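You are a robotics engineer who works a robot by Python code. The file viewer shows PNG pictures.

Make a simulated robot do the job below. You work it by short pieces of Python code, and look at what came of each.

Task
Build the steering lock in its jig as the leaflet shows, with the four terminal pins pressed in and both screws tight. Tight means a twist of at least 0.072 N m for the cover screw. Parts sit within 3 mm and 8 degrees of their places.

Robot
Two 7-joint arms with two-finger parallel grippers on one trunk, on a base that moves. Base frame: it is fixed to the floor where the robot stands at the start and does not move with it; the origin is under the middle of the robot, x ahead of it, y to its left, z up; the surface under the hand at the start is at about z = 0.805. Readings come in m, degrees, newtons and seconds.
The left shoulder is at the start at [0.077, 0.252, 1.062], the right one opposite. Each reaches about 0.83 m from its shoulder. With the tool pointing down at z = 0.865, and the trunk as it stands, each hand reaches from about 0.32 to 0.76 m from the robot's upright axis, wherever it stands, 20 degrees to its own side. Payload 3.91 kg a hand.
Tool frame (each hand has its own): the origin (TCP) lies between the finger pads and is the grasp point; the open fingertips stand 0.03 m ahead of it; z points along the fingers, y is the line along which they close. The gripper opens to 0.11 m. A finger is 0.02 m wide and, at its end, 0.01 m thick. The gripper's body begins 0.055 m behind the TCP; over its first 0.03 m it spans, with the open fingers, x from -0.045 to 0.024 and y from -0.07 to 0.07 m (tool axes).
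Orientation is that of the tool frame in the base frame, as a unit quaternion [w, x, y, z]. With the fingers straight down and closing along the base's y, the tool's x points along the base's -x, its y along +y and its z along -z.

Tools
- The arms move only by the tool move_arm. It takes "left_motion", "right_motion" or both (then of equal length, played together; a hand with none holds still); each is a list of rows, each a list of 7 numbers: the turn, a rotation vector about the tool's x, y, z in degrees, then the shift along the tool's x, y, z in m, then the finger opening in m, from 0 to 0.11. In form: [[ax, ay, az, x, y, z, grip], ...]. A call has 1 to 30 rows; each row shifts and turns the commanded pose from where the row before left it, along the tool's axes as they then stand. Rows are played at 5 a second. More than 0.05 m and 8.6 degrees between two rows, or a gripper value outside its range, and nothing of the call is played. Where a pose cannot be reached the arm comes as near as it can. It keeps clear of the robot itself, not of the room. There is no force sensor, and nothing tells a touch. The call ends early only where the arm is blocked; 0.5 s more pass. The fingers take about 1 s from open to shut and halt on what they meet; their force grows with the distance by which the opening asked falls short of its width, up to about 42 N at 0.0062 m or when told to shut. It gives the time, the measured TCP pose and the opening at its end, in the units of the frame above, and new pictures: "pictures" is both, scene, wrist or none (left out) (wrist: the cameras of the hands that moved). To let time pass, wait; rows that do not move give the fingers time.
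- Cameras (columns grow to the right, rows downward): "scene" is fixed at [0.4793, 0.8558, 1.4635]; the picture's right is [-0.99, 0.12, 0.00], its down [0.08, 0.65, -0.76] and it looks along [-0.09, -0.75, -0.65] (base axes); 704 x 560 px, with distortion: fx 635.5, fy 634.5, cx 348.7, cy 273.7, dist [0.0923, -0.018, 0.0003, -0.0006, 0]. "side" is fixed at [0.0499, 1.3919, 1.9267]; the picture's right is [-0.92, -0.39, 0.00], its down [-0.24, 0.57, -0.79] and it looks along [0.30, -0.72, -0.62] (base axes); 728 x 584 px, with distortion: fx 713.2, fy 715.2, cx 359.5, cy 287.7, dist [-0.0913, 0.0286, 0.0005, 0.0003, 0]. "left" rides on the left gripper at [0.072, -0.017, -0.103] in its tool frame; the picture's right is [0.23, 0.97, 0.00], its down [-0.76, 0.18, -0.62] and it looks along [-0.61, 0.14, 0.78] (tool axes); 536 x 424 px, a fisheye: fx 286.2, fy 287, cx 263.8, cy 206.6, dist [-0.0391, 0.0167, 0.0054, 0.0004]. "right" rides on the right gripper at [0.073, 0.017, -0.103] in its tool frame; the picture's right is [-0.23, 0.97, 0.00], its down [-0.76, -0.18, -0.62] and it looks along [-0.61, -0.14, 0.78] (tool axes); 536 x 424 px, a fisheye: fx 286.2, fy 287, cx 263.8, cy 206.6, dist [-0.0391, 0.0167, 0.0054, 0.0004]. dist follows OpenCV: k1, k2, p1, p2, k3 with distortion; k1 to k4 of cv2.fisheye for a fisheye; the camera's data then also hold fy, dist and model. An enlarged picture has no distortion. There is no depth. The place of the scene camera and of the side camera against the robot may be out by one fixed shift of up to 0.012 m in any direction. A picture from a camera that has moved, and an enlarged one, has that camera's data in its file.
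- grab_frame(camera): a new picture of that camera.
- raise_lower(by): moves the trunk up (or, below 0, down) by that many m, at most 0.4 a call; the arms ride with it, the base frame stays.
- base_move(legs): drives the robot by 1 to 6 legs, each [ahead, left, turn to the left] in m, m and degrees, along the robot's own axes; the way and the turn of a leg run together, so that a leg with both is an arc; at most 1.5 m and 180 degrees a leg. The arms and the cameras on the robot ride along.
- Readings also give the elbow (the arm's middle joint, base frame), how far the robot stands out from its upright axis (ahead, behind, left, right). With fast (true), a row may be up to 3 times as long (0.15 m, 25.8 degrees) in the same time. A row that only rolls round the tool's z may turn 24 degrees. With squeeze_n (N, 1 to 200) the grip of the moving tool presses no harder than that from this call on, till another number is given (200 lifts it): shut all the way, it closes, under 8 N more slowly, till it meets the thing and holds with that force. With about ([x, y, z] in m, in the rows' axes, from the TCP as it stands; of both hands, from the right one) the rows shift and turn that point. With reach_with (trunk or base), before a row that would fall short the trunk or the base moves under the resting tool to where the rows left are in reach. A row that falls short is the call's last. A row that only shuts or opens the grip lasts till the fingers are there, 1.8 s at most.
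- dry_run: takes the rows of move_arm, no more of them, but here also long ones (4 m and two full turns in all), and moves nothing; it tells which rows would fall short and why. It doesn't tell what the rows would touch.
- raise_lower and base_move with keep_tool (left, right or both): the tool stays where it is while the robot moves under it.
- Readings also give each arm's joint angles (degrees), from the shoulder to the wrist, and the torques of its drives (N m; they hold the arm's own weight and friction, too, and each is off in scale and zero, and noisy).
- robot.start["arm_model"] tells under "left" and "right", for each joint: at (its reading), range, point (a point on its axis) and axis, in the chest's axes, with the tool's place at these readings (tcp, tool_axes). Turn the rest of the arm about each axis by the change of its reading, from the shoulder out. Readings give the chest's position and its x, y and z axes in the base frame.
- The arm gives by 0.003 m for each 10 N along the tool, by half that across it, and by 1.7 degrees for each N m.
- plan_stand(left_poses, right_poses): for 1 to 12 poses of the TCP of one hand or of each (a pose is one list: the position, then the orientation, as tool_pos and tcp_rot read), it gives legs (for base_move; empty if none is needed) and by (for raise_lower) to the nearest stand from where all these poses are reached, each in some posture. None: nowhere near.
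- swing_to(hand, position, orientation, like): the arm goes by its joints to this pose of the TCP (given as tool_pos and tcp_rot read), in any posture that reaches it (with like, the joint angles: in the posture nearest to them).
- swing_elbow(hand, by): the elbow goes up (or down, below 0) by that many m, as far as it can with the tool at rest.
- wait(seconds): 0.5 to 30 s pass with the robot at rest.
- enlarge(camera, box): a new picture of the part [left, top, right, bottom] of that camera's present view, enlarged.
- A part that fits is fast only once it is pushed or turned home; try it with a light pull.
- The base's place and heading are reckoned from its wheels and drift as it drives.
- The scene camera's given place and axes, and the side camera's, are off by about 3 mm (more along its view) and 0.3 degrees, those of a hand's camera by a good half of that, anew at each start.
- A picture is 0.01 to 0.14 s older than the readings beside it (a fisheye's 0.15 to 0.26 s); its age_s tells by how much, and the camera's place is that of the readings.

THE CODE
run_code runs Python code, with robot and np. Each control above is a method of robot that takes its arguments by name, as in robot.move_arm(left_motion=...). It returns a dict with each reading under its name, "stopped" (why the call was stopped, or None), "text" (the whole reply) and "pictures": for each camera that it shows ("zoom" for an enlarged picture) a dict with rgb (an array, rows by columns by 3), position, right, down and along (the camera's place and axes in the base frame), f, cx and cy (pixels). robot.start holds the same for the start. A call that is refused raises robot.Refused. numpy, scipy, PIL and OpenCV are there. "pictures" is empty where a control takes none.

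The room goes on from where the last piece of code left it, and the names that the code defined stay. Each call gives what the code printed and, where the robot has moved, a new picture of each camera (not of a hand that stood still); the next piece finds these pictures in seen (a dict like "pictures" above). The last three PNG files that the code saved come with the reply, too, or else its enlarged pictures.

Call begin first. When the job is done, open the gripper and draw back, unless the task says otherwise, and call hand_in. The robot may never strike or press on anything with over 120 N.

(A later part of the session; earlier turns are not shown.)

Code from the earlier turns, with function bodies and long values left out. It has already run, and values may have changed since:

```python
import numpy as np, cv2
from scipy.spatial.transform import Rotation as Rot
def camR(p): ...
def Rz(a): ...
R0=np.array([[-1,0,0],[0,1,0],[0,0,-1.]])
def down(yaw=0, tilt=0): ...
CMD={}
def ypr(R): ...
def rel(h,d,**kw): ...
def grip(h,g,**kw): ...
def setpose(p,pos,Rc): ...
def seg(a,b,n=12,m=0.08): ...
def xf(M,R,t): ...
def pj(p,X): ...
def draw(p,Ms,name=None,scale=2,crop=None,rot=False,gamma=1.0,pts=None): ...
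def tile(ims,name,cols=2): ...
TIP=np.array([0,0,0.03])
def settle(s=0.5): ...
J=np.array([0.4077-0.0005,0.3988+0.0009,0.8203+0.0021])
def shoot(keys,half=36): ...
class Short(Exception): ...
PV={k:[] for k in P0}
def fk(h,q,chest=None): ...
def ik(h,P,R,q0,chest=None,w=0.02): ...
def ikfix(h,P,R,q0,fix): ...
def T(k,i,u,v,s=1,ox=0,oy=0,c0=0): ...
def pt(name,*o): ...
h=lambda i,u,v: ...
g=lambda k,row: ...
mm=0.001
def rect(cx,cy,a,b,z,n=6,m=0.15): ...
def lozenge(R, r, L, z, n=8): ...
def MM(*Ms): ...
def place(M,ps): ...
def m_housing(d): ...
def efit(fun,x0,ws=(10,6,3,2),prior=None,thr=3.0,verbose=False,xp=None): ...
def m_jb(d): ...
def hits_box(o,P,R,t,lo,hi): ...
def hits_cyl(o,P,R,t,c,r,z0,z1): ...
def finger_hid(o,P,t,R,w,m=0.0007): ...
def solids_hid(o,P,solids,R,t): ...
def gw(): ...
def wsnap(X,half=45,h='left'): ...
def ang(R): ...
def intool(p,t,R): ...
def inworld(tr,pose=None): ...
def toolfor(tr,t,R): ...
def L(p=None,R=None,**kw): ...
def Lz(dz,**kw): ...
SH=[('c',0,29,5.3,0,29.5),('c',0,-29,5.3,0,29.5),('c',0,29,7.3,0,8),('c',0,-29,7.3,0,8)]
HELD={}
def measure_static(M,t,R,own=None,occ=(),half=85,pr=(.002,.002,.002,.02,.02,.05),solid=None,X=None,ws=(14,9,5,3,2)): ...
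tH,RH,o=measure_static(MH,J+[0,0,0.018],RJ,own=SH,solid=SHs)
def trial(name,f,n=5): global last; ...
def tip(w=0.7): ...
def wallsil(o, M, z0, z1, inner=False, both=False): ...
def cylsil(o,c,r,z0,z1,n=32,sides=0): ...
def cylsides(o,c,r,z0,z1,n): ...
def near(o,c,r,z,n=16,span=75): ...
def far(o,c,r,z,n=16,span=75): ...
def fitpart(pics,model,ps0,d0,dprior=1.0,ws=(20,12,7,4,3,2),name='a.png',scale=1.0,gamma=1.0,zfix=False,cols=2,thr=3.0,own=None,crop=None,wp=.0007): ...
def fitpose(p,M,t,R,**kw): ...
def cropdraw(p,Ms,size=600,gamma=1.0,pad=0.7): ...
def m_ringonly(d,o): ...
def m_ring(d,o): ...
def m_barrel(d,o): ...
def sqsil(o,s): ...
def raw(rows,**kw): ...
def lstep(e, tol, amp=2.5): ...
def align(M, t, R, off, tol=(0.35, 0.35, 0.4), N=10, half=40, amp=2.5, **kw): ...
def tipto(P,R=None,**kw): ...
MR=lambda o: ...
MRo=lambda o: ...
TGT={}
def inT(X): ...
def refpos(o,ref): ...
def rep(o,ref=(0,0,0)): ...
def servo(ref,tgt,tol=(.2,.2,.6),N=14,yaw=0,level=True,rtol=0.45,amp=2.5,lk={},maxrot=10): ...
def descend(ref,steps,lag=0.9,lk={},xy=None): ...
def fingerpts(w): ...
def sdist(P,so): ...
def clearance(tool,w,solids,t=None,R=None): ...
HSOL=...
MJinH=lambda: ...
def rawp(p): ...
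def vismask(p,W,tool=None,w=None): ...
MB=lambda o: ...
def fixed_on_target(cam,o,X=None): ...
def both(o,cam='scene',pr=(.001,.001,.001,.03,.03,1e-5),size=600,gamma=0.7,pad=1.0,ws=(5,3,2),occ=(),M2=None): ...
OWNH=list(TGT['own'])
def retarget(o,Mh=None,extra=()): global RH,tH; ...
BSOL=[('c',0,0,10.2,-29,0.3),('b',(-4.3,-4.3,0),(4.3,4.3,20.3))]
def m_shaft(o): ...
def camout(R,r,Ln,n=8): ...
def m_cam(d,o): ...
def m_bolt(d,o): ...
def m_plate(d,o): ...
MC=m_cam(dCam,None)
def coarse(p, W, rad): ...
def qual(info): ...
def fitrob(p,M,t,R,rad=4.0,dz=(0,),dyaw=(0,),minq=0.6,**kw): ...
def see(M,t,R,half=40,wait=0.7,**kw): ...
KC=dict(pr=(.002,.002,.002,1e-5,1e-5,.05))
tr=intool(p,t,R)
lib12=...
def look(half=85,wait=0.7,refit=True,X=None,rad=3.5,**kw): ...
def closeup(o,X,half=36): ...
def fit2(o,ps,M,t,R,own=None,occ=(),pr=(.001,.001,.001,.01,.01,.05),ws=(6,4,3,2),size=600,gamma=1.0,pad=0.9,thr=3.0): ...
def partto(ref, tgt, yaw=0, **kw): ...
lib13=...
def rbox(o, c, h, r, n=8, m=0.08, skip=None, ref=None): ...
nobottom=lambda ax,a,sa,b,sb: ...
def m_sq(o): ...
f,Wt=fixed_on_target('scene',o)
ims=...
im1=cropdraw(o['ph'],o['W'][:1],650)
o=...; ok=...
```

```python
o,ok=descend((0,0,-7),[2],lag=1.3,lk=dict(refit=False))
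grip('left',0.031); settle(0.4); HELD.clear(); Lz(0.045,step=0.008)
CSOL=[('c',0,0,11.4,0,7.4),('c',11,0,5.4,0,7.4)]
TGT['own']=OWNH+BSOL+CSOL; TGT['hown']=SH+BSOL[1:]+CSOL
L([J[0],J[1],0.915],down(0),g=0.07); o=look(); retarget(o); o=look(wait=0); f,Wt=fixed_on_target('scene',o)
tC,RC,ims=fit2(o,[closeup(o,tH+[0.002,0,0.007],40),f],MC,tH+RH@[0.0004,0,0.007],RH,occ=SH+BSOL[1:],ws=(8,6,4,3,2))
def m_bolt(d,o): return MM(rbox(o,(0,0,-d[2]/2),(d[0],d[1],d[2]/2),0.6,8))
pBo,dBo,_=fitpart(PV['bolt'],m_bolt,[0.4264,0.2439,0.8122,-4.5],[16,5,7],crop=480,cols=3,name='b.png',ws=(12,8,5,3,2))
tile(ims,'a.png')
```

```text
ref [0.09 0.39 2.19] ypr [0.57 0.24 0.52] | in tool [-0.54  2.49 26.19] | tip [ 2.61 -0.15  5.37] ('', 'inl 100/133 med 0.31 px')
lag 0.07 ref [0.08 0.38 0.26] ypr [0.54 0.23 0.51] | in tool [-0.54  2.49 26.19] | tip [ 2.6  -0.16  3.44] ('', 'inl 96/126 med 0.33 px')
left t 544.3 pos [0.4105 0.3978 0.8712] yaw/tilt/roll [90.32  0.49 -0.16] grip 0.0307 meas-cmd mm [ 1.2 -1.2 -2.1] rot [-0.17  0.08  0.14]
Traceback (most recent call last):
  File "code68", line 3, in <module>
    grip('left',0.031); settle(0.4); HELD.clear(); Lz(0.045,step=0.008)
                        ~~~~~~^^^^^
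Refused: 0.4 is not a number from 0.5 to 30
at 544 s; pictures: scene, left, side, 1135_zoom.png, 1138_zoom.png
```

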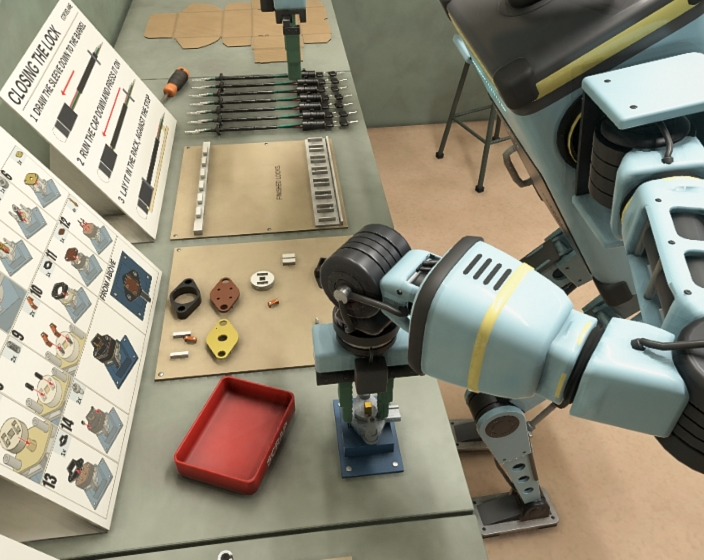

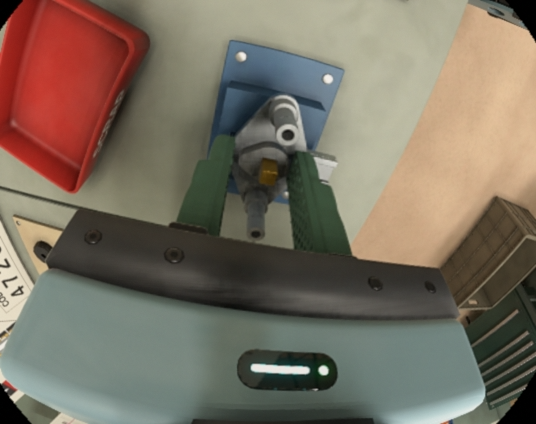

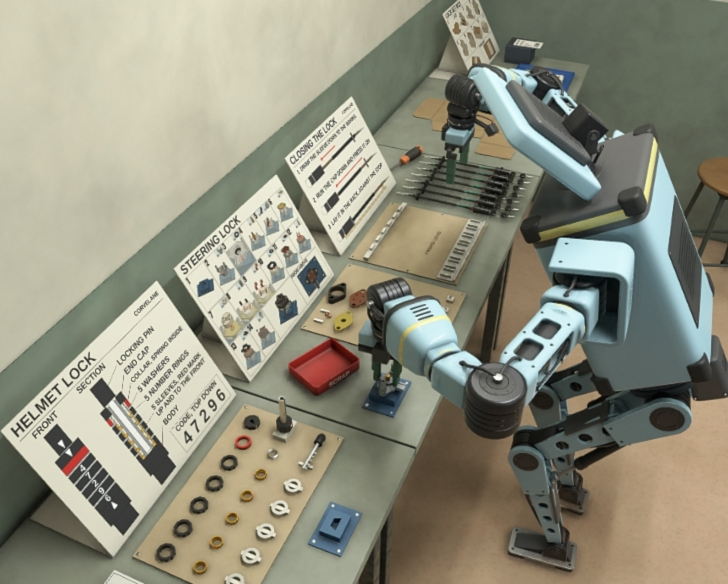

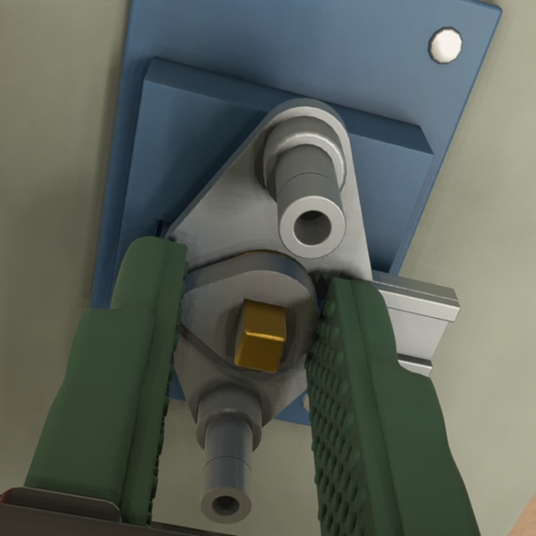

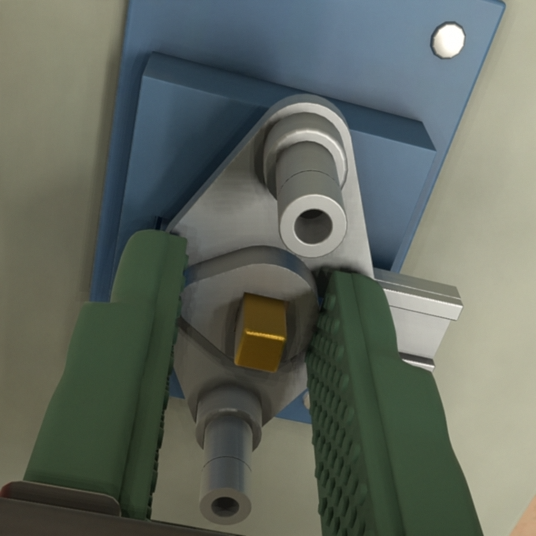

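```python
HELD.clear(); Lz(0.045,step=0.008)
CSOL=[('c',0,0,11.4,0,7.4),('c',11,0,5.4,0,7.4)]
TGT['own']=OWNH+BSOL+CSOL; TGT['hown']=SH+BSOL[1:]+CSOL
L([J[0],J[1],0.915],down(0),g=0.07); o=look(); retarget(o); o=look(wait=0); f,Wt=fixed_on_target('scene',o)
tC,RC,ims=fit2(o,[closeup(o,tH+[0.002,0,0.007],40),f],MC,tH+RH@[0.0004,0,0.007],RH,occ=SH+BSOL[1:],ws=(8,6,4,3,2))
def m_bolt(d,o): return MM(rbox(o,(0,0,-d[2]/2),(d[0],d[1],d[2]/2),0.6,8,ref=(15.4,4.4,2.9)))
pBo,dBo,_=fitpart(PV['bolt'],m_bolt,[0.4264,0.2439,0.8122,-4.5],[16,5,7],crop=480,cols=3,name='b.png',ws=(12,8,5,3,2))
tile(ims,'a.png')
```

```text
left t 545.9 pos [0.4095 0.398  0.9172] yaw/tilt/roll [90.32  0.4  -0.08] grip 0.0309 meas-cmd mm [ 0.2 -1.  -1.1] rot [-0.25  0.16  0.14]
left t 548.6 pos [0.4062 0.3995 0.9129] yaw/tilt/roll [-0.23  0.34  0.23] grip 0.07 meas-cmd mm [-1.  -0.2 -2.1] rot [ 0.23 -0.34 -0.23]
housing in jig [-0.28 -0.04 17.22] [-0.09 -0.15  0.05] inl 152/153 med 0.15 px inl 60/68 med 0.13 px
scene trim [ 0.01 -0.02 -0.01] inl 101/137 med 0.45 px
fit2 at [0.39 0.12 7.55] ypr [ 0.82 -0.45  0.4 ] inl 72/76 med 0.13 px [54, 22]
inl 80/96 med 0.17 px pose [426.41 243.63 810.85] -4.78 dims [16.06  4.91  7.84]
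 cam shifts [[0.55, -0.27, -0.35, 0.02], [-0.55, 0.28, 0.35, -0.02]]
at 549 s; pictures: scene, left, side, b.png, a.png
```

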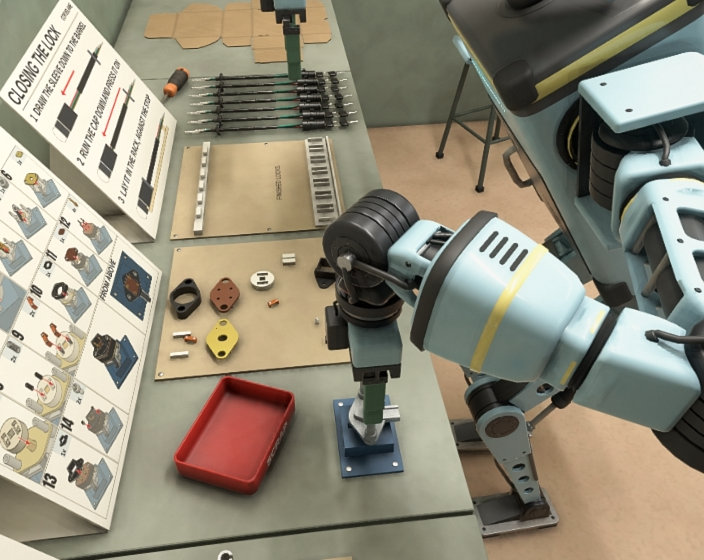

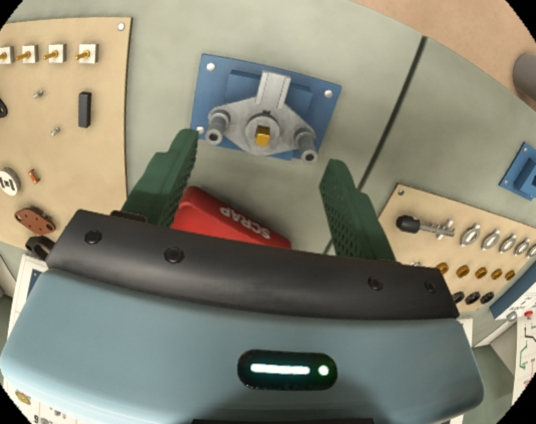

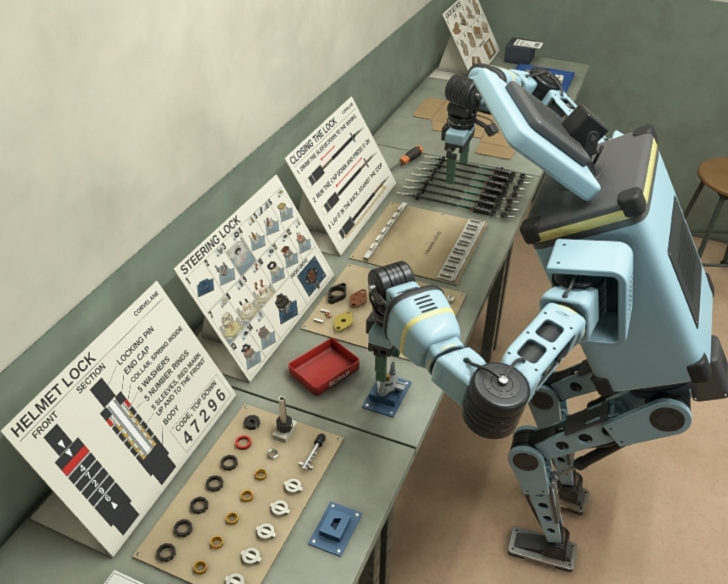

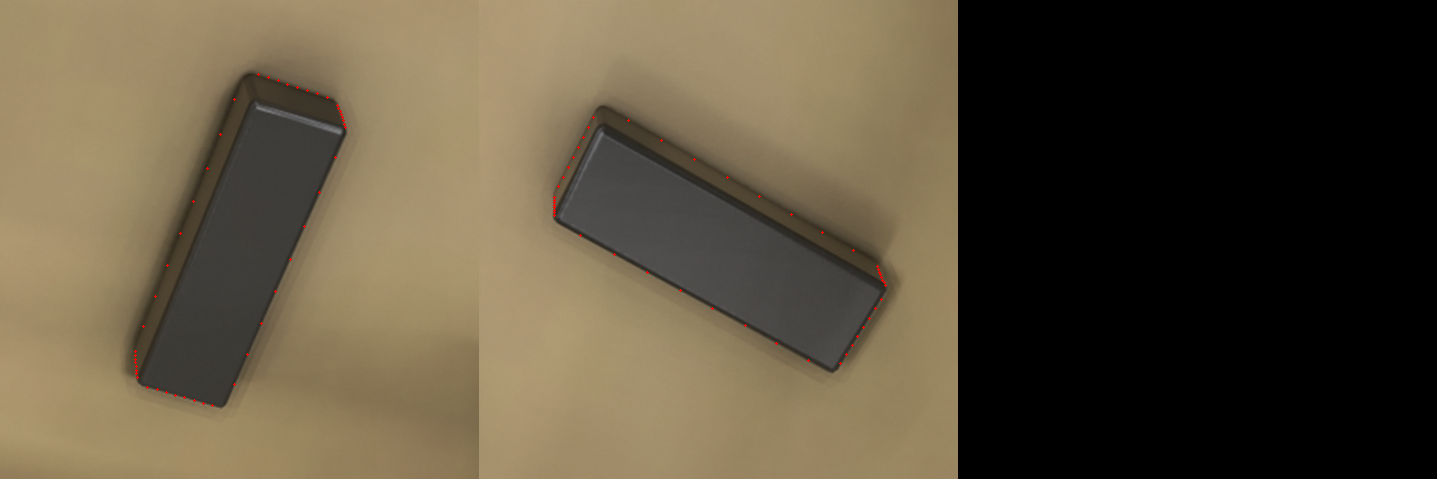

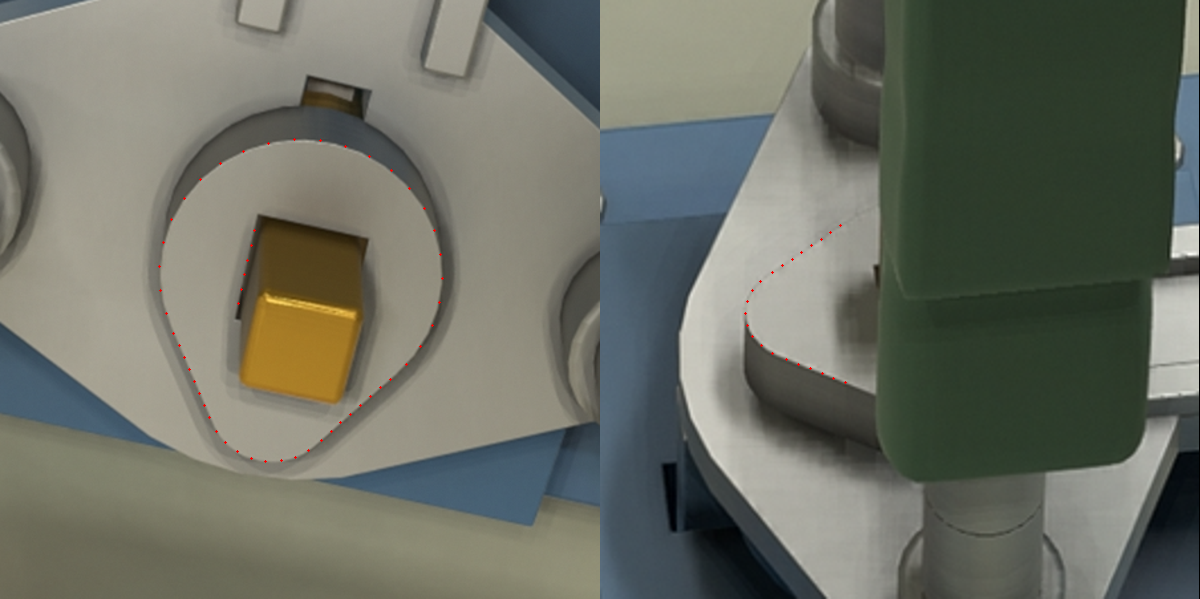

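```python
dBolt=np.array([16.02,4.97,7.5]); MBo=lambda o:m_bolt(dBolt,o)
Lz(0.02); L([0.4264,0.2436,0.93],down(-4.8),g=0.018); tipto([0.4264,0.2436,0.832],step=0.03)
t,R,p,Wm,info=see(MBo,np.array([0.4264,0.2436,0.8122]),Rz(-4.8),half=50,**KC); print(t,ang(R),info); im0=cropdraw(p,[Wm],600)
tipto(t+[0,0,0.004],down(ang(R)[0]),step=0.008)
t,R,p,Wm=align(MBo,t,R,[0,0,4],tol=(.8,.6,1),half=50,**KC)
raw([(0,0,-2)]*3+[(0,0,-1)])
t,R,p,Wm=align(MBo,t,R,[0,0,-3.5],tol=(.8,.5,.5),half=50,amp=1.5,**KC); im1=cropdraw(p,[Wm],600); print(ang(R),ypr(CMD['left'][1]))
grip('left',0.0,squeeze_n=12); settle(0.7); print(gw())
t,R,p,Wm,info=see(MBo,t,R,half=50,pr=(.001,.001,.0005,.02,.02,.05),rad=1.5); tr=intool(p,t,R); print(tr[0]*1000,ang(R),info)
Lz(0.008,step=0.004); Lz(0.03,step=0.02)
t,R,p,Wm,info=see(MBo,*inworld(tr),half=50,pr=(.001,.001,.0005,.02,.02,.05),rad=1.5); tr=intool(p,t,R); print(tr[0]*1000,ang(R),info)
tile([im0,im1,cropdraw(p,[Wm],600)],'a.png',3)
```

```text
left t 550.0 pos [0.4071 0.3983 0.9321] yaw/tilt/roll [-0.11  0.23  0.11] grip 0.07 meas-cmd mm [-0.4 -1.2 -1.8] rot [ 0.11 -0.23 -0.11]
left t 551.2 pos [0.4249 0.2426 0.9297] yaw/tilt/roll [-4.7  -0.12  0.11] grip 0.0524 meas-cmd mm [-1.5 -1.  -0.3] rot [0.12 0.11 0.1 ]
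left t 552.3 pos [0.4262 0.2414 0.859 ] yaw/tilt/roll [-4.7 -0.   0. ] grip 0.0356 meas-cmd mm [-0.2 -2.2 -3. ] rot [0.  0.  0.1]
[0.4284 0.2467 0.8145] [-4.73 -0.    0.  ] inl 46/48 med 0.15 px
left t 554.3 pos [0.4277 0.2462 0.8463] yaw/tilt/roll [-4.7  -0.    0.11] grip 0.0197 meas-cmd mm [-0.7 -0.5 -2.2] rot [ 0.11 -0.    0.03]
0 err [0.31 0.9  0.75] yaw -4.86 inl 46/48 med 0.17 px
1 err [0.24 0.25 0.81] yaw -4.88 inl 46/48 med 0.12 px
0 err [1.13 0.12 2.46] yaw -4.87 inl 47/48 med 0.14 px
1 err [-0.21  0.22 -0.18] yaw -4.9 inl 38/39 med 0.15 px
[-4.9 -0.   0. ] [-4.73 -0.    0.  ]
left t 561.4 pos [0.4273 0.2458 0.8374] yaw/tilt/roll [-4.59 -0.    0.11] grip 0.0091 meas-cmd mm [ 0.  -0.1 -1.7] rot [ 0.11 -0.    0.14]
0.0091
[-0.2799  0.0706 26.4977] [-4.38 -0.53  0.08] inl 20/20 med 0.07 px
left t 563.5 pos [0.4274 0.2456 0.8459] yaw/tilt/roll [-4.59 -0.    0.11] grip 0.0091 meas-cmd mm [ 0.1 -0.3 -1.2] rot [ 0.11 -0.    0.14]
left t 564.4 pos [0.4264 0.2454 0.8767] yaw/tilt/roll [-4.7  -0.11 -0.  ] grip 0.0091 meas-cmd mm [-0.9 -0.5 -0.4] rot [0.   0.11 0.03]
[-0.3172  0.0518 26.4788] [-4.76 -0.61 -0.6 ] inl 20/20 med 0.05 px
at 565 s; pictures: scene, left, side, a.png
```

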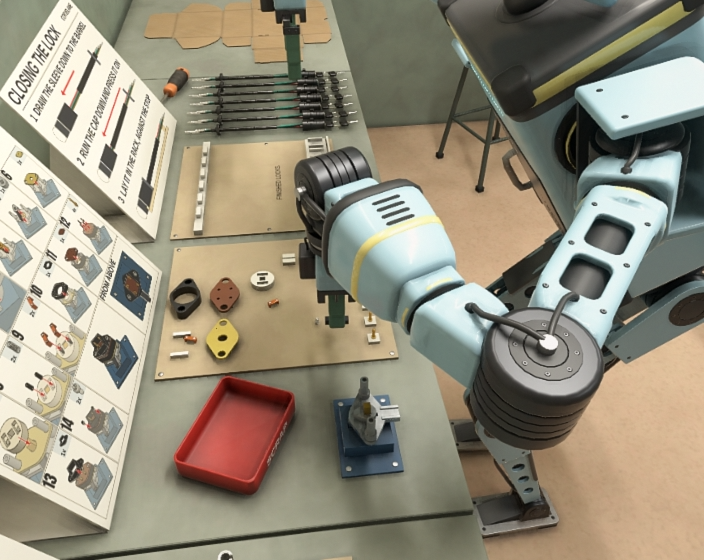

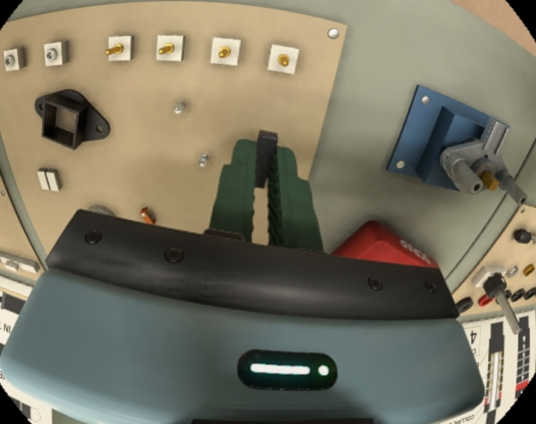

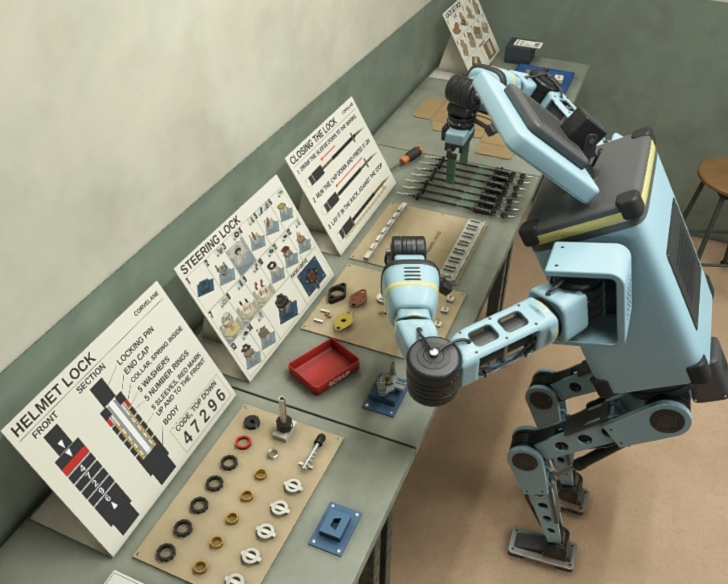

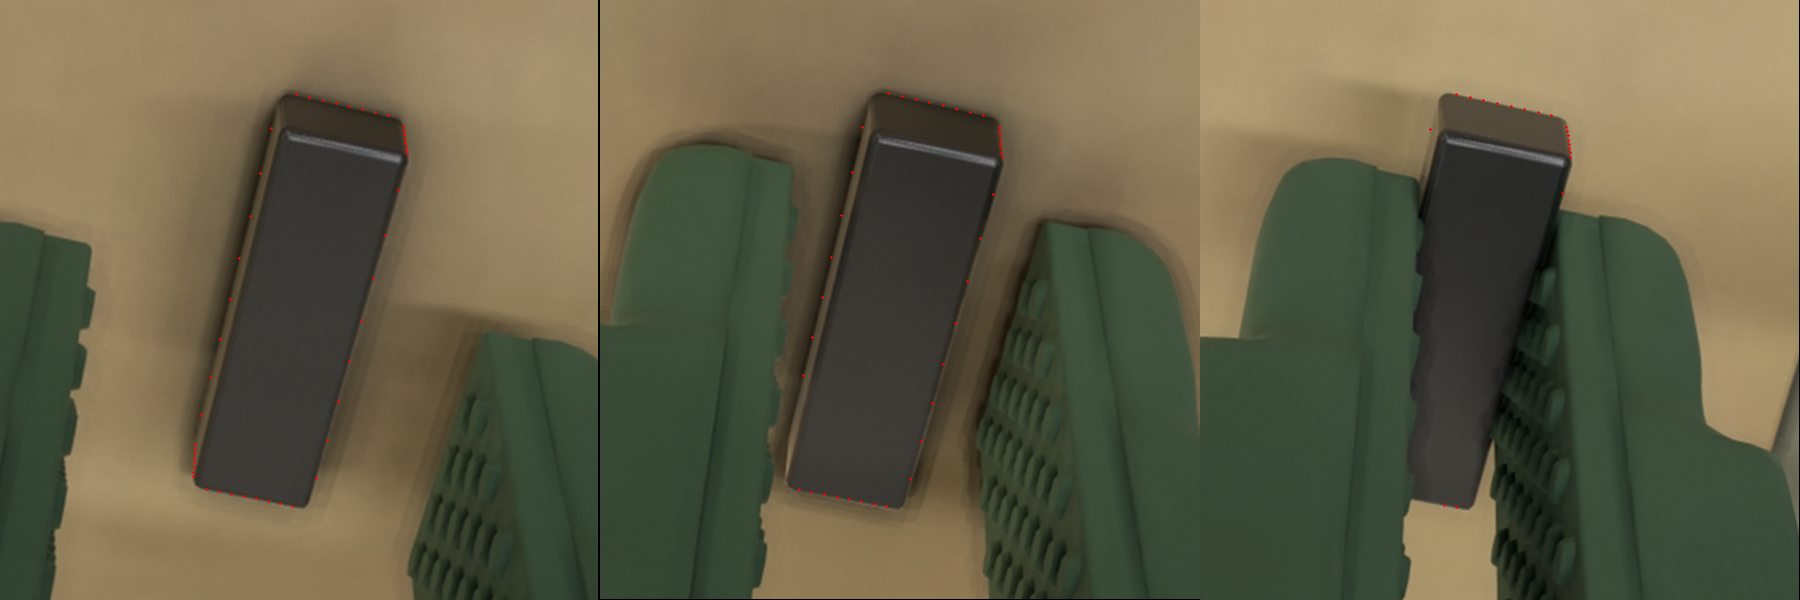

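```python
HELD.clear(); HELD.update(M=MBo,solid=[('b',(-16.6,-5.6,-8),(16.6,5.6,0.5))],tr=(np.array([-0.3,0.03,26.5])*mm,R0.T.copy()),pr=(.0005,.0005,.0003,.003,.003,.003),half=50)
Lz(0.055); partto((0,0,-7.5),(-27.5,0,50)); partto((0,0,-7.5),(-27.5,0,14),step=0.02)
o=look(); retarget(o); o=look(wait=0); rep(o,(0,0,-7.5)); t2,R2,ims=both(o,pr=(.001,.001,.001,.01,.01,.003),size=600,gamma=1,pad=0.8)
o,ok=servo((0,0,-7.5),(-27.5,0,5),tol=(.45,.25,.8),level=False); print(ok)
if ok: o,ok=descend((0,0,-7.5),[3,2],lag=0.8)
print(clearance(o['tool'],gw(),HSOL)); tile(ims+[draw(o['p'],o['W'],scale=1.1)],'a.png',3)
```

```text
left t 565.9 pos [0.4259 0.2449 0.9289] yaw/tilt/roll [-4.7  -0.12  0.11] grip 0.0091 meas-cmd mm [-1.4 -1.  -3.2] rot [0.12 0.11 0.03]
left t 567.4 pos [0.3789 0.3989 0.923 ] yaw/tilt/roll [-0.69  0.11  0.23] grip 0.0091 meas-cmd mm [ 0.  -0.9 -0.5] rot [ 0.18  0.04 -0.2 ]
left t 568.3 pos [0.378  0.3984 0.8875] yaw/tilt/roll [-0.69 -0.    0.34] grip 0.0091 meas-cmd mm [-1.  -1.4 -0. ] rot [ 0.29  0.15 -0.2 ]
housing in jig [-0.48  0.03 17.64] [-0.63  0.08 -0.08] inl 26/29 med 0.09 px inl 52/54 med 0.15 px
ref [-28.6   -1.34  14.74] ypr [ 0.37 -0.26  0.26] | in tool [ 0.09 -0.2  25.44] | tip [-28.54  -1.14  17.68] ('inl 19/20 med 0.06 px', 'inl 78/85 med 0.17 px')
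scene trim [ 0.08 -0.03  0.09] inl 102/174 med 0.63 px
two views: shift [-0.18 -0.06  0.43] turn [-0.37  0.52 -0.01] inl 19/20 med 0.06 px [20, 0]
0 err [-1.16 -1.22  9.76] rot [-0.   -0.    0.39] ('inl 19/20 med 0.07 px', 'inl 79/84 med 0.14 px')
1 err [ 0.24  1.05 -1.52] rot [-0.   -0.    0.33] ('inl 17/20 med 0.10 px', 'inl 80/83 med 0.17 px')
2 err [ 0.1  -0.53  1.56] rot [-0.   -0.    0.33] ('inl 18/20 med 0.10 px', 'inl 83/90 med 0.16 px')
3 err [ 0.9  -0.46 -0.82] rot [-0.  -0.   0.3] ('inl 17/20 med 0.08 px', 'inl 80/87 med 0.16 px')
4 err [ 0.24  0.16 -0.85] rot [-0.   -0.    0.33] ('inl 19/20 med 0.17 px', 'inl 76/80 med 0.16 px')
5 err [0.23 0.11 0.56] rot [-0.   -0.    0.33] ('inl 18/20 med 0.08 px', 'inl 82/89 med 0.17 px')
True
ref [-27.23   0.11   5.49] ypr [ 0.31 -0.21  0.32] | in tool [-0.03 -0.12 26.06] | tip [-27.28   0.22   9.05] ('inl 18/20 med 0.06 px', 'inl 83/88 med 0.16 px')
lag 0.18 ref [-27.2    0.15   2.67] ypr [ 0.32 -0.12  0.45] | in tool [-0.01 -0.03 26.  ] | tip [-27.23   0.15   6.17] ('inl 18/20 med 0.11 px', 'inl 79/82 med 0.18 px')
lag 0.97 ref [-27.59   0.13   1.55] ypr [ 0.28 -0.35  0.51] | in tool [ 0.34 -0.12 25.2 ] | tip [-27.29   0.22   4.25] ('inl 19/20 med 0.06 px', 'inl 63/66 med 0.17 px')
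held up
[12.8, 12.6, 15.2, 15.3, 1.3, 1.2, 4.1]
at 580 s; pictures: scene, left, side, a.png
```

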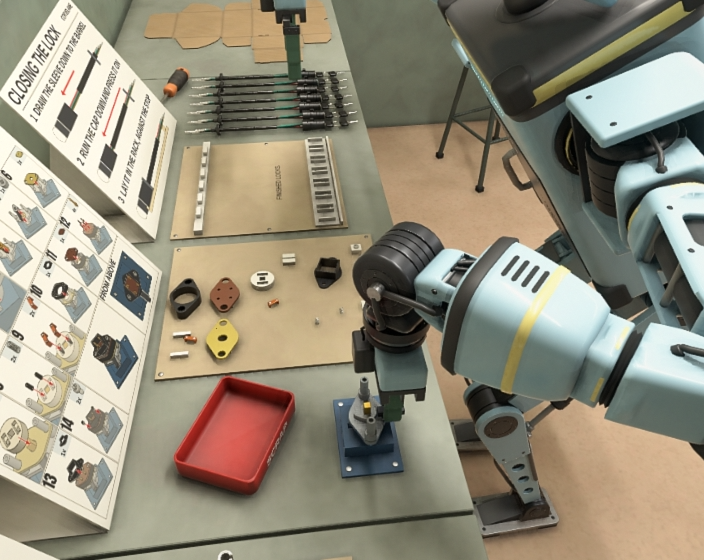

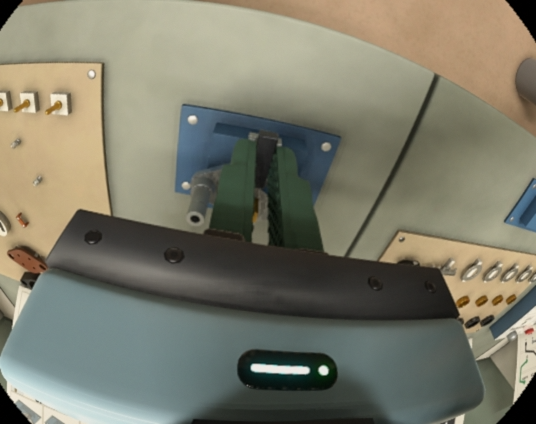

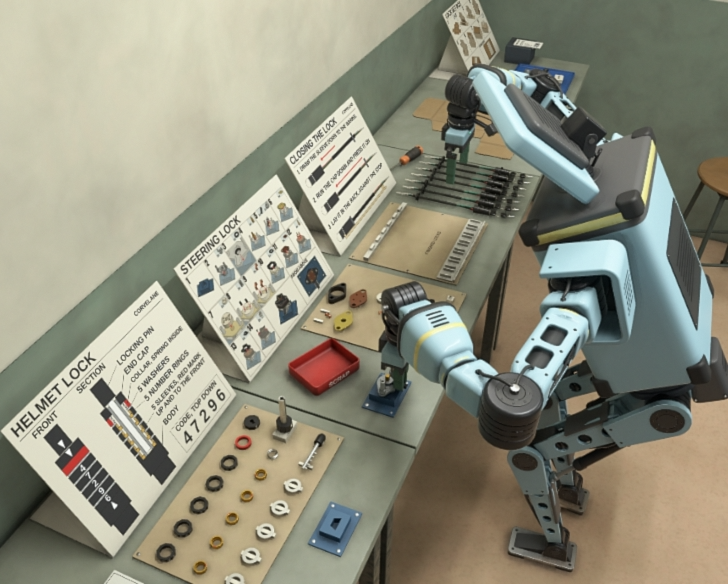

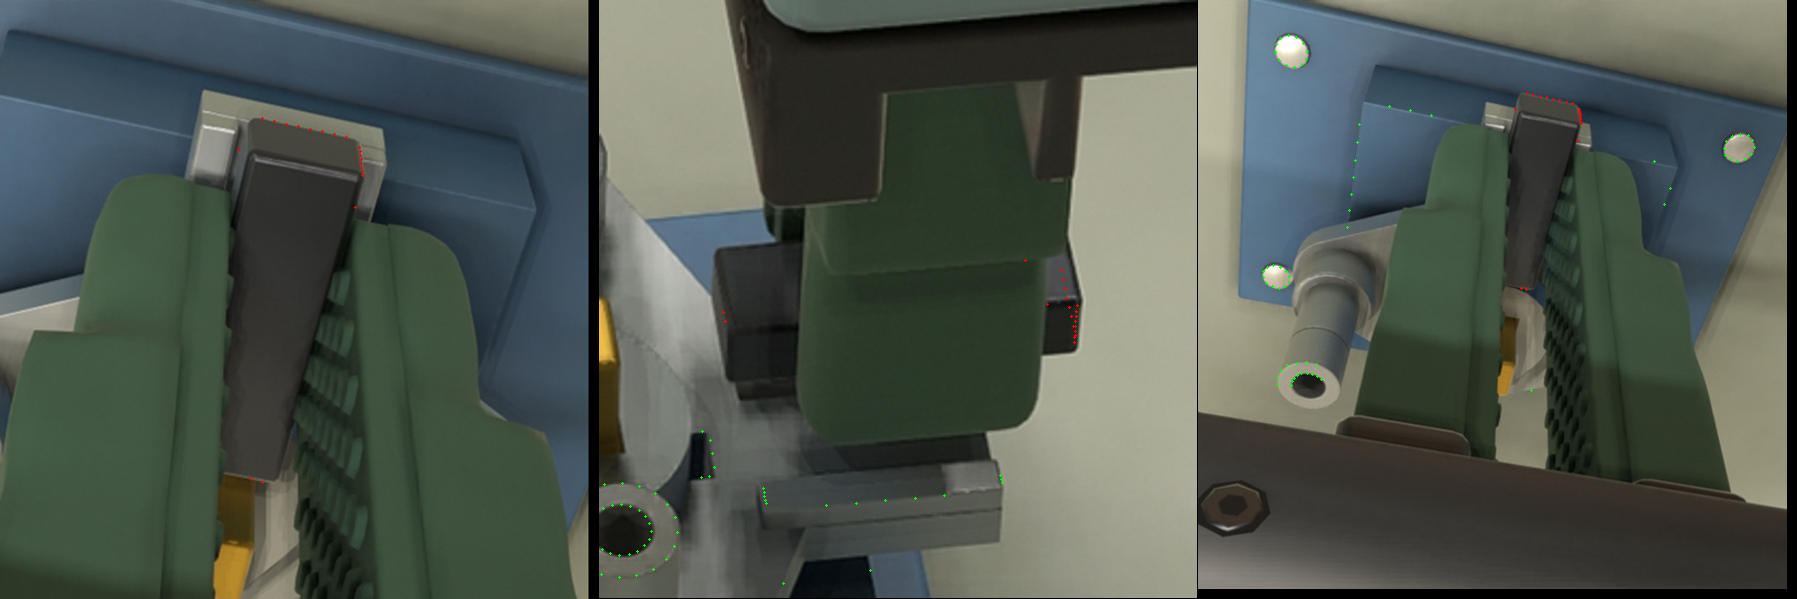

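```python
grip('left',0.015); settle(0.5); HELD.clear(); raw([(0,0,2)]*3); Lz(0.04,step=0.01)
BOSOL=[('b',(-44,-5.4,0),(-11,5.4,7.9))]
TGT['own']=OWNH+BSOL+CSOL+BOSOL; TGT['hown']=SH+BSOL[1:]+CSOL+BOSOL
L([J[0],J[1],0.915],down(0),g=0.07); o=look(); retarget(o); o=look(wait=0); f,Wt=fixed_on_target('scene',o)
tBo,RBo,ims=fit2(o,[closeup(o,tH+[-0.027,0,0.007],50),f],MBo,tH+RH@[-0.0275,0,0.0075],RH,occ=SH+BSOL[1:]+HSOL[4:6],ws=(8,6,4,3,2))
tile(ims,'a.png')
```

```text
left t 580.1 pos [0.3783 0.4002 0.8734] yaw/tilt/roll [-0.69  0.11  0.34] grip 0.015 meas-cmd mm [-1.1 -0.2 -0.9] rot [ 0.29  0.04 -0.2 ]
left t 582.8 pos [0.3789 0.4005 0.9195] yaw/tilt/roll [-0.69  0.11  0.34] grip 0.015 meas-cmd mm [-0.5  0.1 -0.8] rot [ 0.29  0.04 -0.2 ]
left t 583.6 pos [0.4071 0.4    0.9128] yaw/tilt/roll [ 0.23  0.11 -0.11] grip 0.0698 meas-cmd mm [-0.1  0.3 -2.2] rot [-0.11 -0.11  0.23]
housing in jig [-0.28  0.01 17.25] [-0.11 -0.1  -0.02] inl 140/141 med 0.13 px inl 59/66 med 0.16 px
scene trim [-0.01 -0.13 -0.23] inl 94/126 med 0.47 px
fit2 at [-27.71   0.26   7.67] ypr [ 0.76 -0.5   0.67] inl 64/70 med 0.38 px [48, 22]
at 584 s; pictures: scene, left, side, a.png
```

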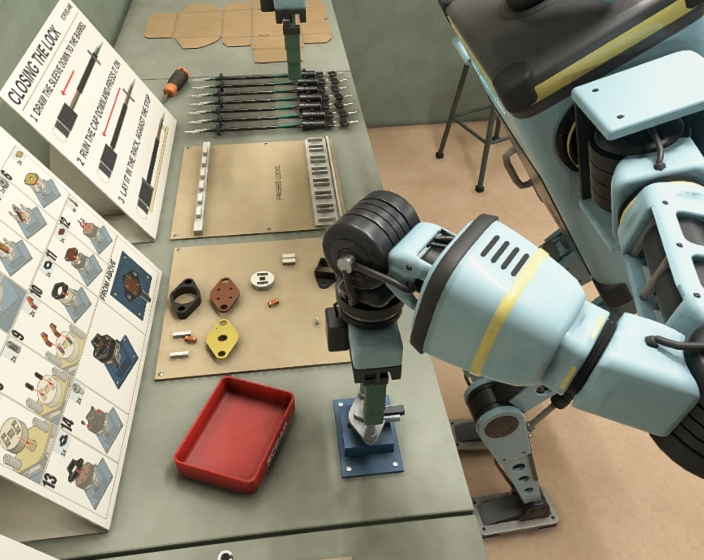

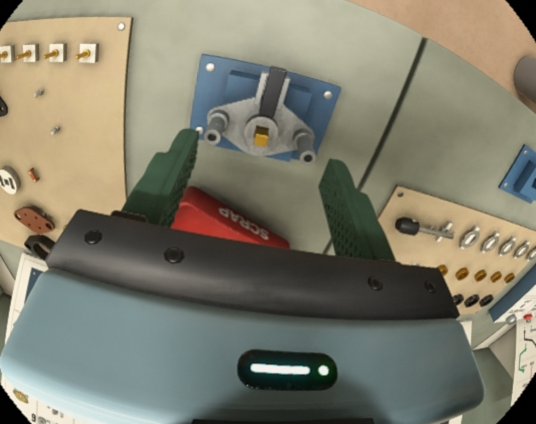

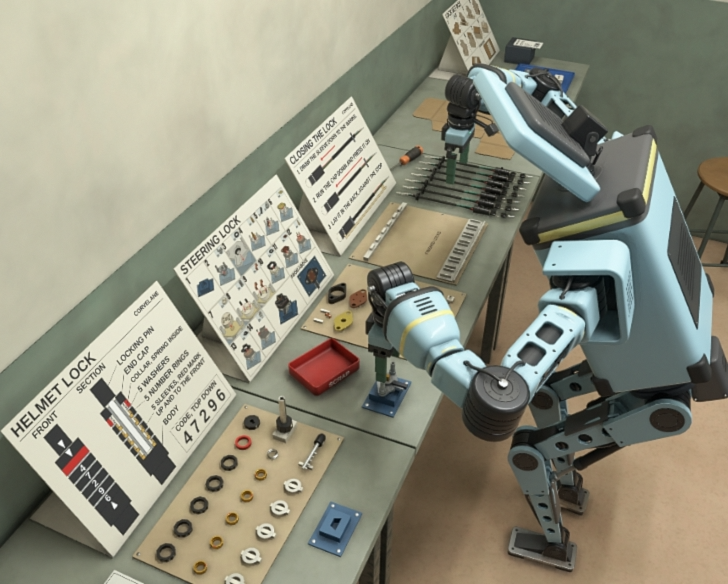

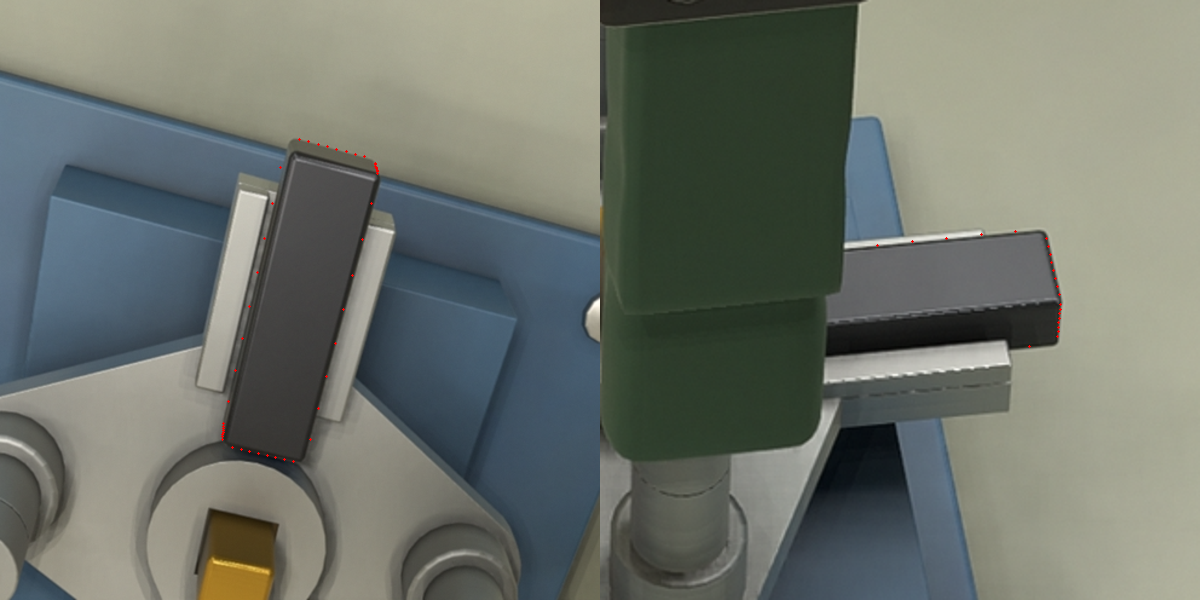

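```python
dPl=np.array([21.82,8.34,29,5.51,6.7,2.4]); MP=m_plate(dPl,None)
Lz(0.02); L([0.5823,0.2277,0.93],down(-0.5),g=0.0795); tipto([0.5823,0.2277,0.835],step=0.03)
t,R,p,Wm,info=see(MP,np.array([0.5823,0.2277,0.816]),Rz(-0.5),half=80,**KC); print(t,ang(R),info); im0=draw(p,[Wm],scale=1.2)
tipto(t+[0,0,0.005],down(ang(R)[0]),step=0.008)
t,R,p,Wm=align(MP,t,R,[0,0,5],tol=(.6,.5,1),half=95,**KC); print(gw(),ang(R),ypr(CMD['left'][1]))
tile([im0,draw(p,[Wm],scale=1.2)],'a.png')
```

```text
left t 585.0 pos [0.4064 0.4007 0.9322] yaw/tilt/roll [ 0.23  0.11 -0.11] grip 0.0698 meas-cmd mm [-0.7  0.1 -1.5] rot [-0.11 -0.11  0.23]
left t 586.9 pos [0.5828 0.2254 0.929 ] yaw/tilt/roll [-0.34  0.   -0.23] grip 0.0796 meas-cmd mm [ 0.5 -2.3 -1. ] rot [-0.23  0.    0.16]
left t 588.0 pos [0.5803 0.2253 0.8664] yaw/tilt/roll [-0.34  0.12 -0.23] grip 0.0796 meas-cmd mm [-2.  -2.4  1.4] rot [-0.23 -0.11  0.16]
[0.5844 0.2306 0.8136] [-0.72  0.    0.  ] inl 122/128 med 0.19 px
left t 589.6 pos [0.5832 0.2297 0.8477] yaw/tilt/roll [-0.8   0.12 -0.23] grip 0.0796 meas-cmd mm [-1.2 -0.9 -0.9] rot [-0.23 -0.11 -0.08]
0 err [-0.63  1.34 -1.1 ] yaw -0.45 inl 122/128 med 0.21 px
1 err [0.27 0.16 0.08] yaw -0.43 inl 123/128 med 0.18 px
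0.0796 [-0.43  0.    0.  ] [-0.72 -0.    0.  ]
at 591 s; pictures: scene, left, side, a.png
```

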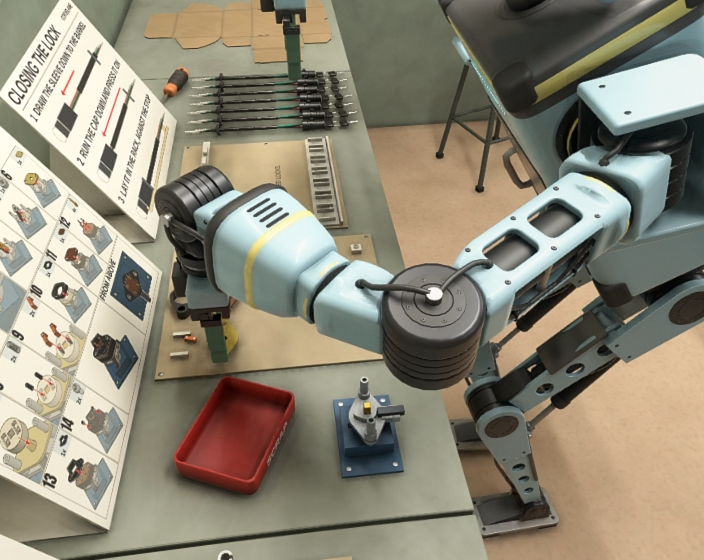

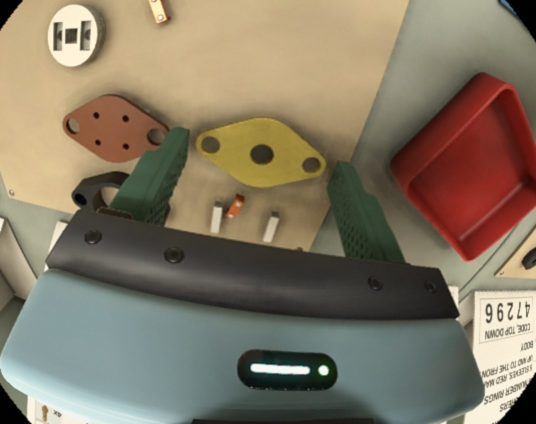

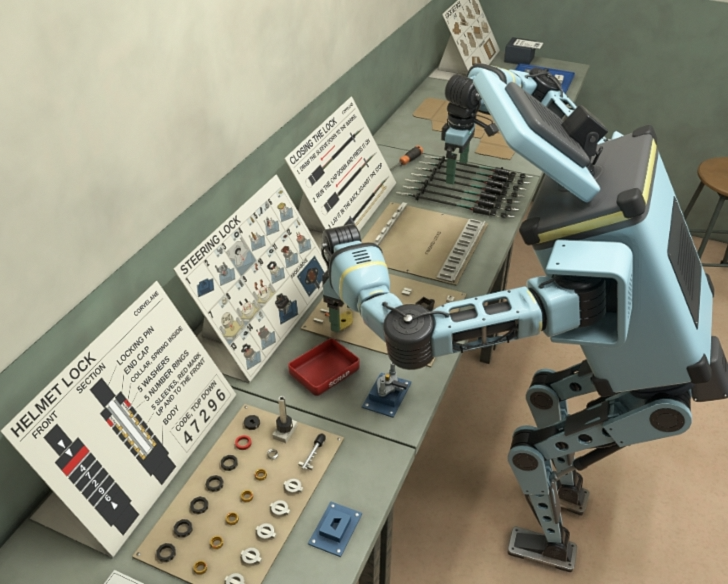

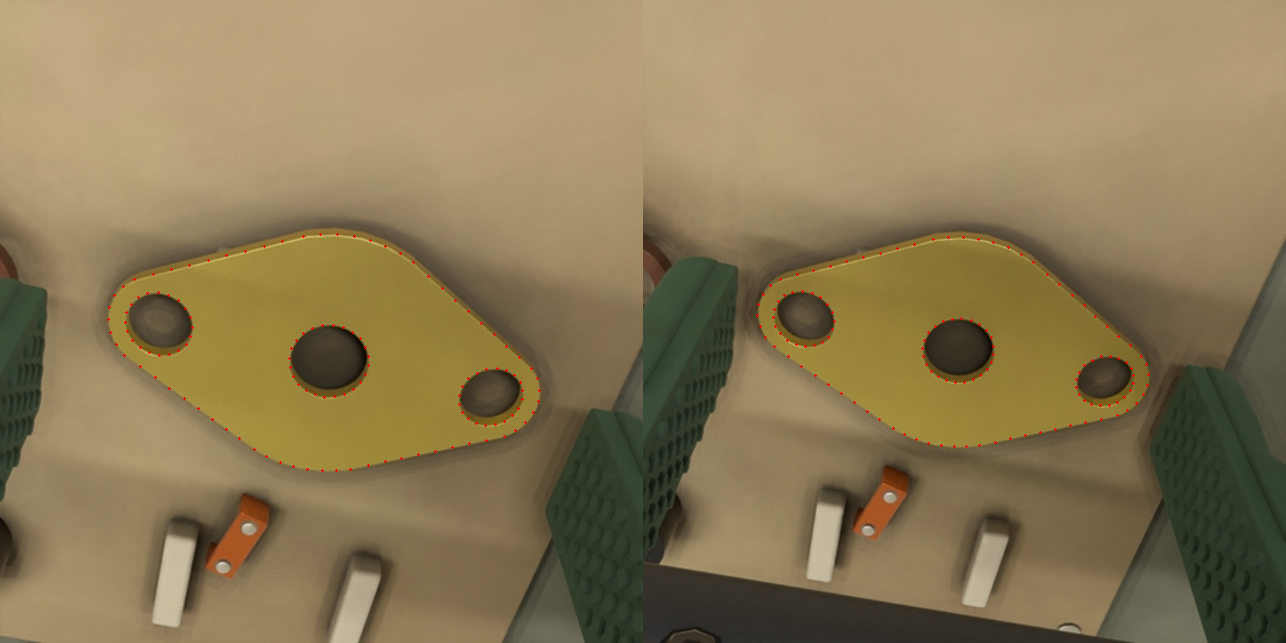

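```python
raw([(0,0,-2)]*5+[(0,0,-1)])
t,R,p,Wm,info=see(MP,t,R,half=95,**KC); c,Rc=CMD['left']; print(((c+Rc@TIP-t)*1000).round(2),info)
grip('left',0.0,squeeze_n=15); settle(0.7); print(gw())
KH=dict(pr=(.001,.001,.001,.03,.03,.05),rad=1.5)
t,R,p,Wm,info=see(MP,t,R,half=95,**KH); tr=intool(p,t,R); print(tr[0]*1000,ang(R),info)
Lz(0.008,step=0.004); Lz(0.03,step=0.02)
t,R,p,Wm,info=see(MP,*inworld(tr),half=95,**KH); tr=intool(p,t,R); print(tr[0]*1000,ang(R),info)
HELD.clear(); HELD.update(M=MP,solid=[('c',0,0,22.3,-2.8,0.3),('c',0,29,8.8,-2.8,0.3),('c',0,-29,8.8,-2.8,0.3),('b',(-17,-19,-2.8),(17,19,0.3)),('b',(-12.5,-27,-2.8),(12.5,27,0.3))],tr=tr,pr=(.001,.001,.001,.02,.02,.03))
draw(p,[Wm],'a.png',1.3);
```

```text
[ 0.48  0.25 -4.72] inl 120/128 med 0.18 px
left t 594.5 pos [0.5844 0.229  0.8401] yaw/tilt/roll [-0.8   0.23 -0.34] grip 0.0743 meas-cmd mm [-0.9 -0.5  1.5] rot [-0.35 -0.23 -0.08]
0.0743
[ 0.4472 -0.204  25.2848] [-0.26 -0.01  0.44] inl 114/121 med 0.24 px
left t 596.8 pos [0.5844 0.2295 0.8472] yaw/tilt/roll [-0.69  0.11  0.23] grip 0.0743 meas-cmd mm [-0.9  0.   0.6] rot [ 0.23 -0.12  0.03]
left t 597.5 pos [0.5836 0.2279 0.8773] yaw/tilt/roll [-0.69  0.11  0.23] grip 0.0743 meas-cmd mm [-1.7 -1.6  0.7] rot [ 0.23 -0.12  0.03]
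[ 0.4769 -0.24   25.2357] [-0.23  0.18  0.46] inl 115/120 med 0.16 px
at 598 s; pictures: scene, left, side, a.png
```

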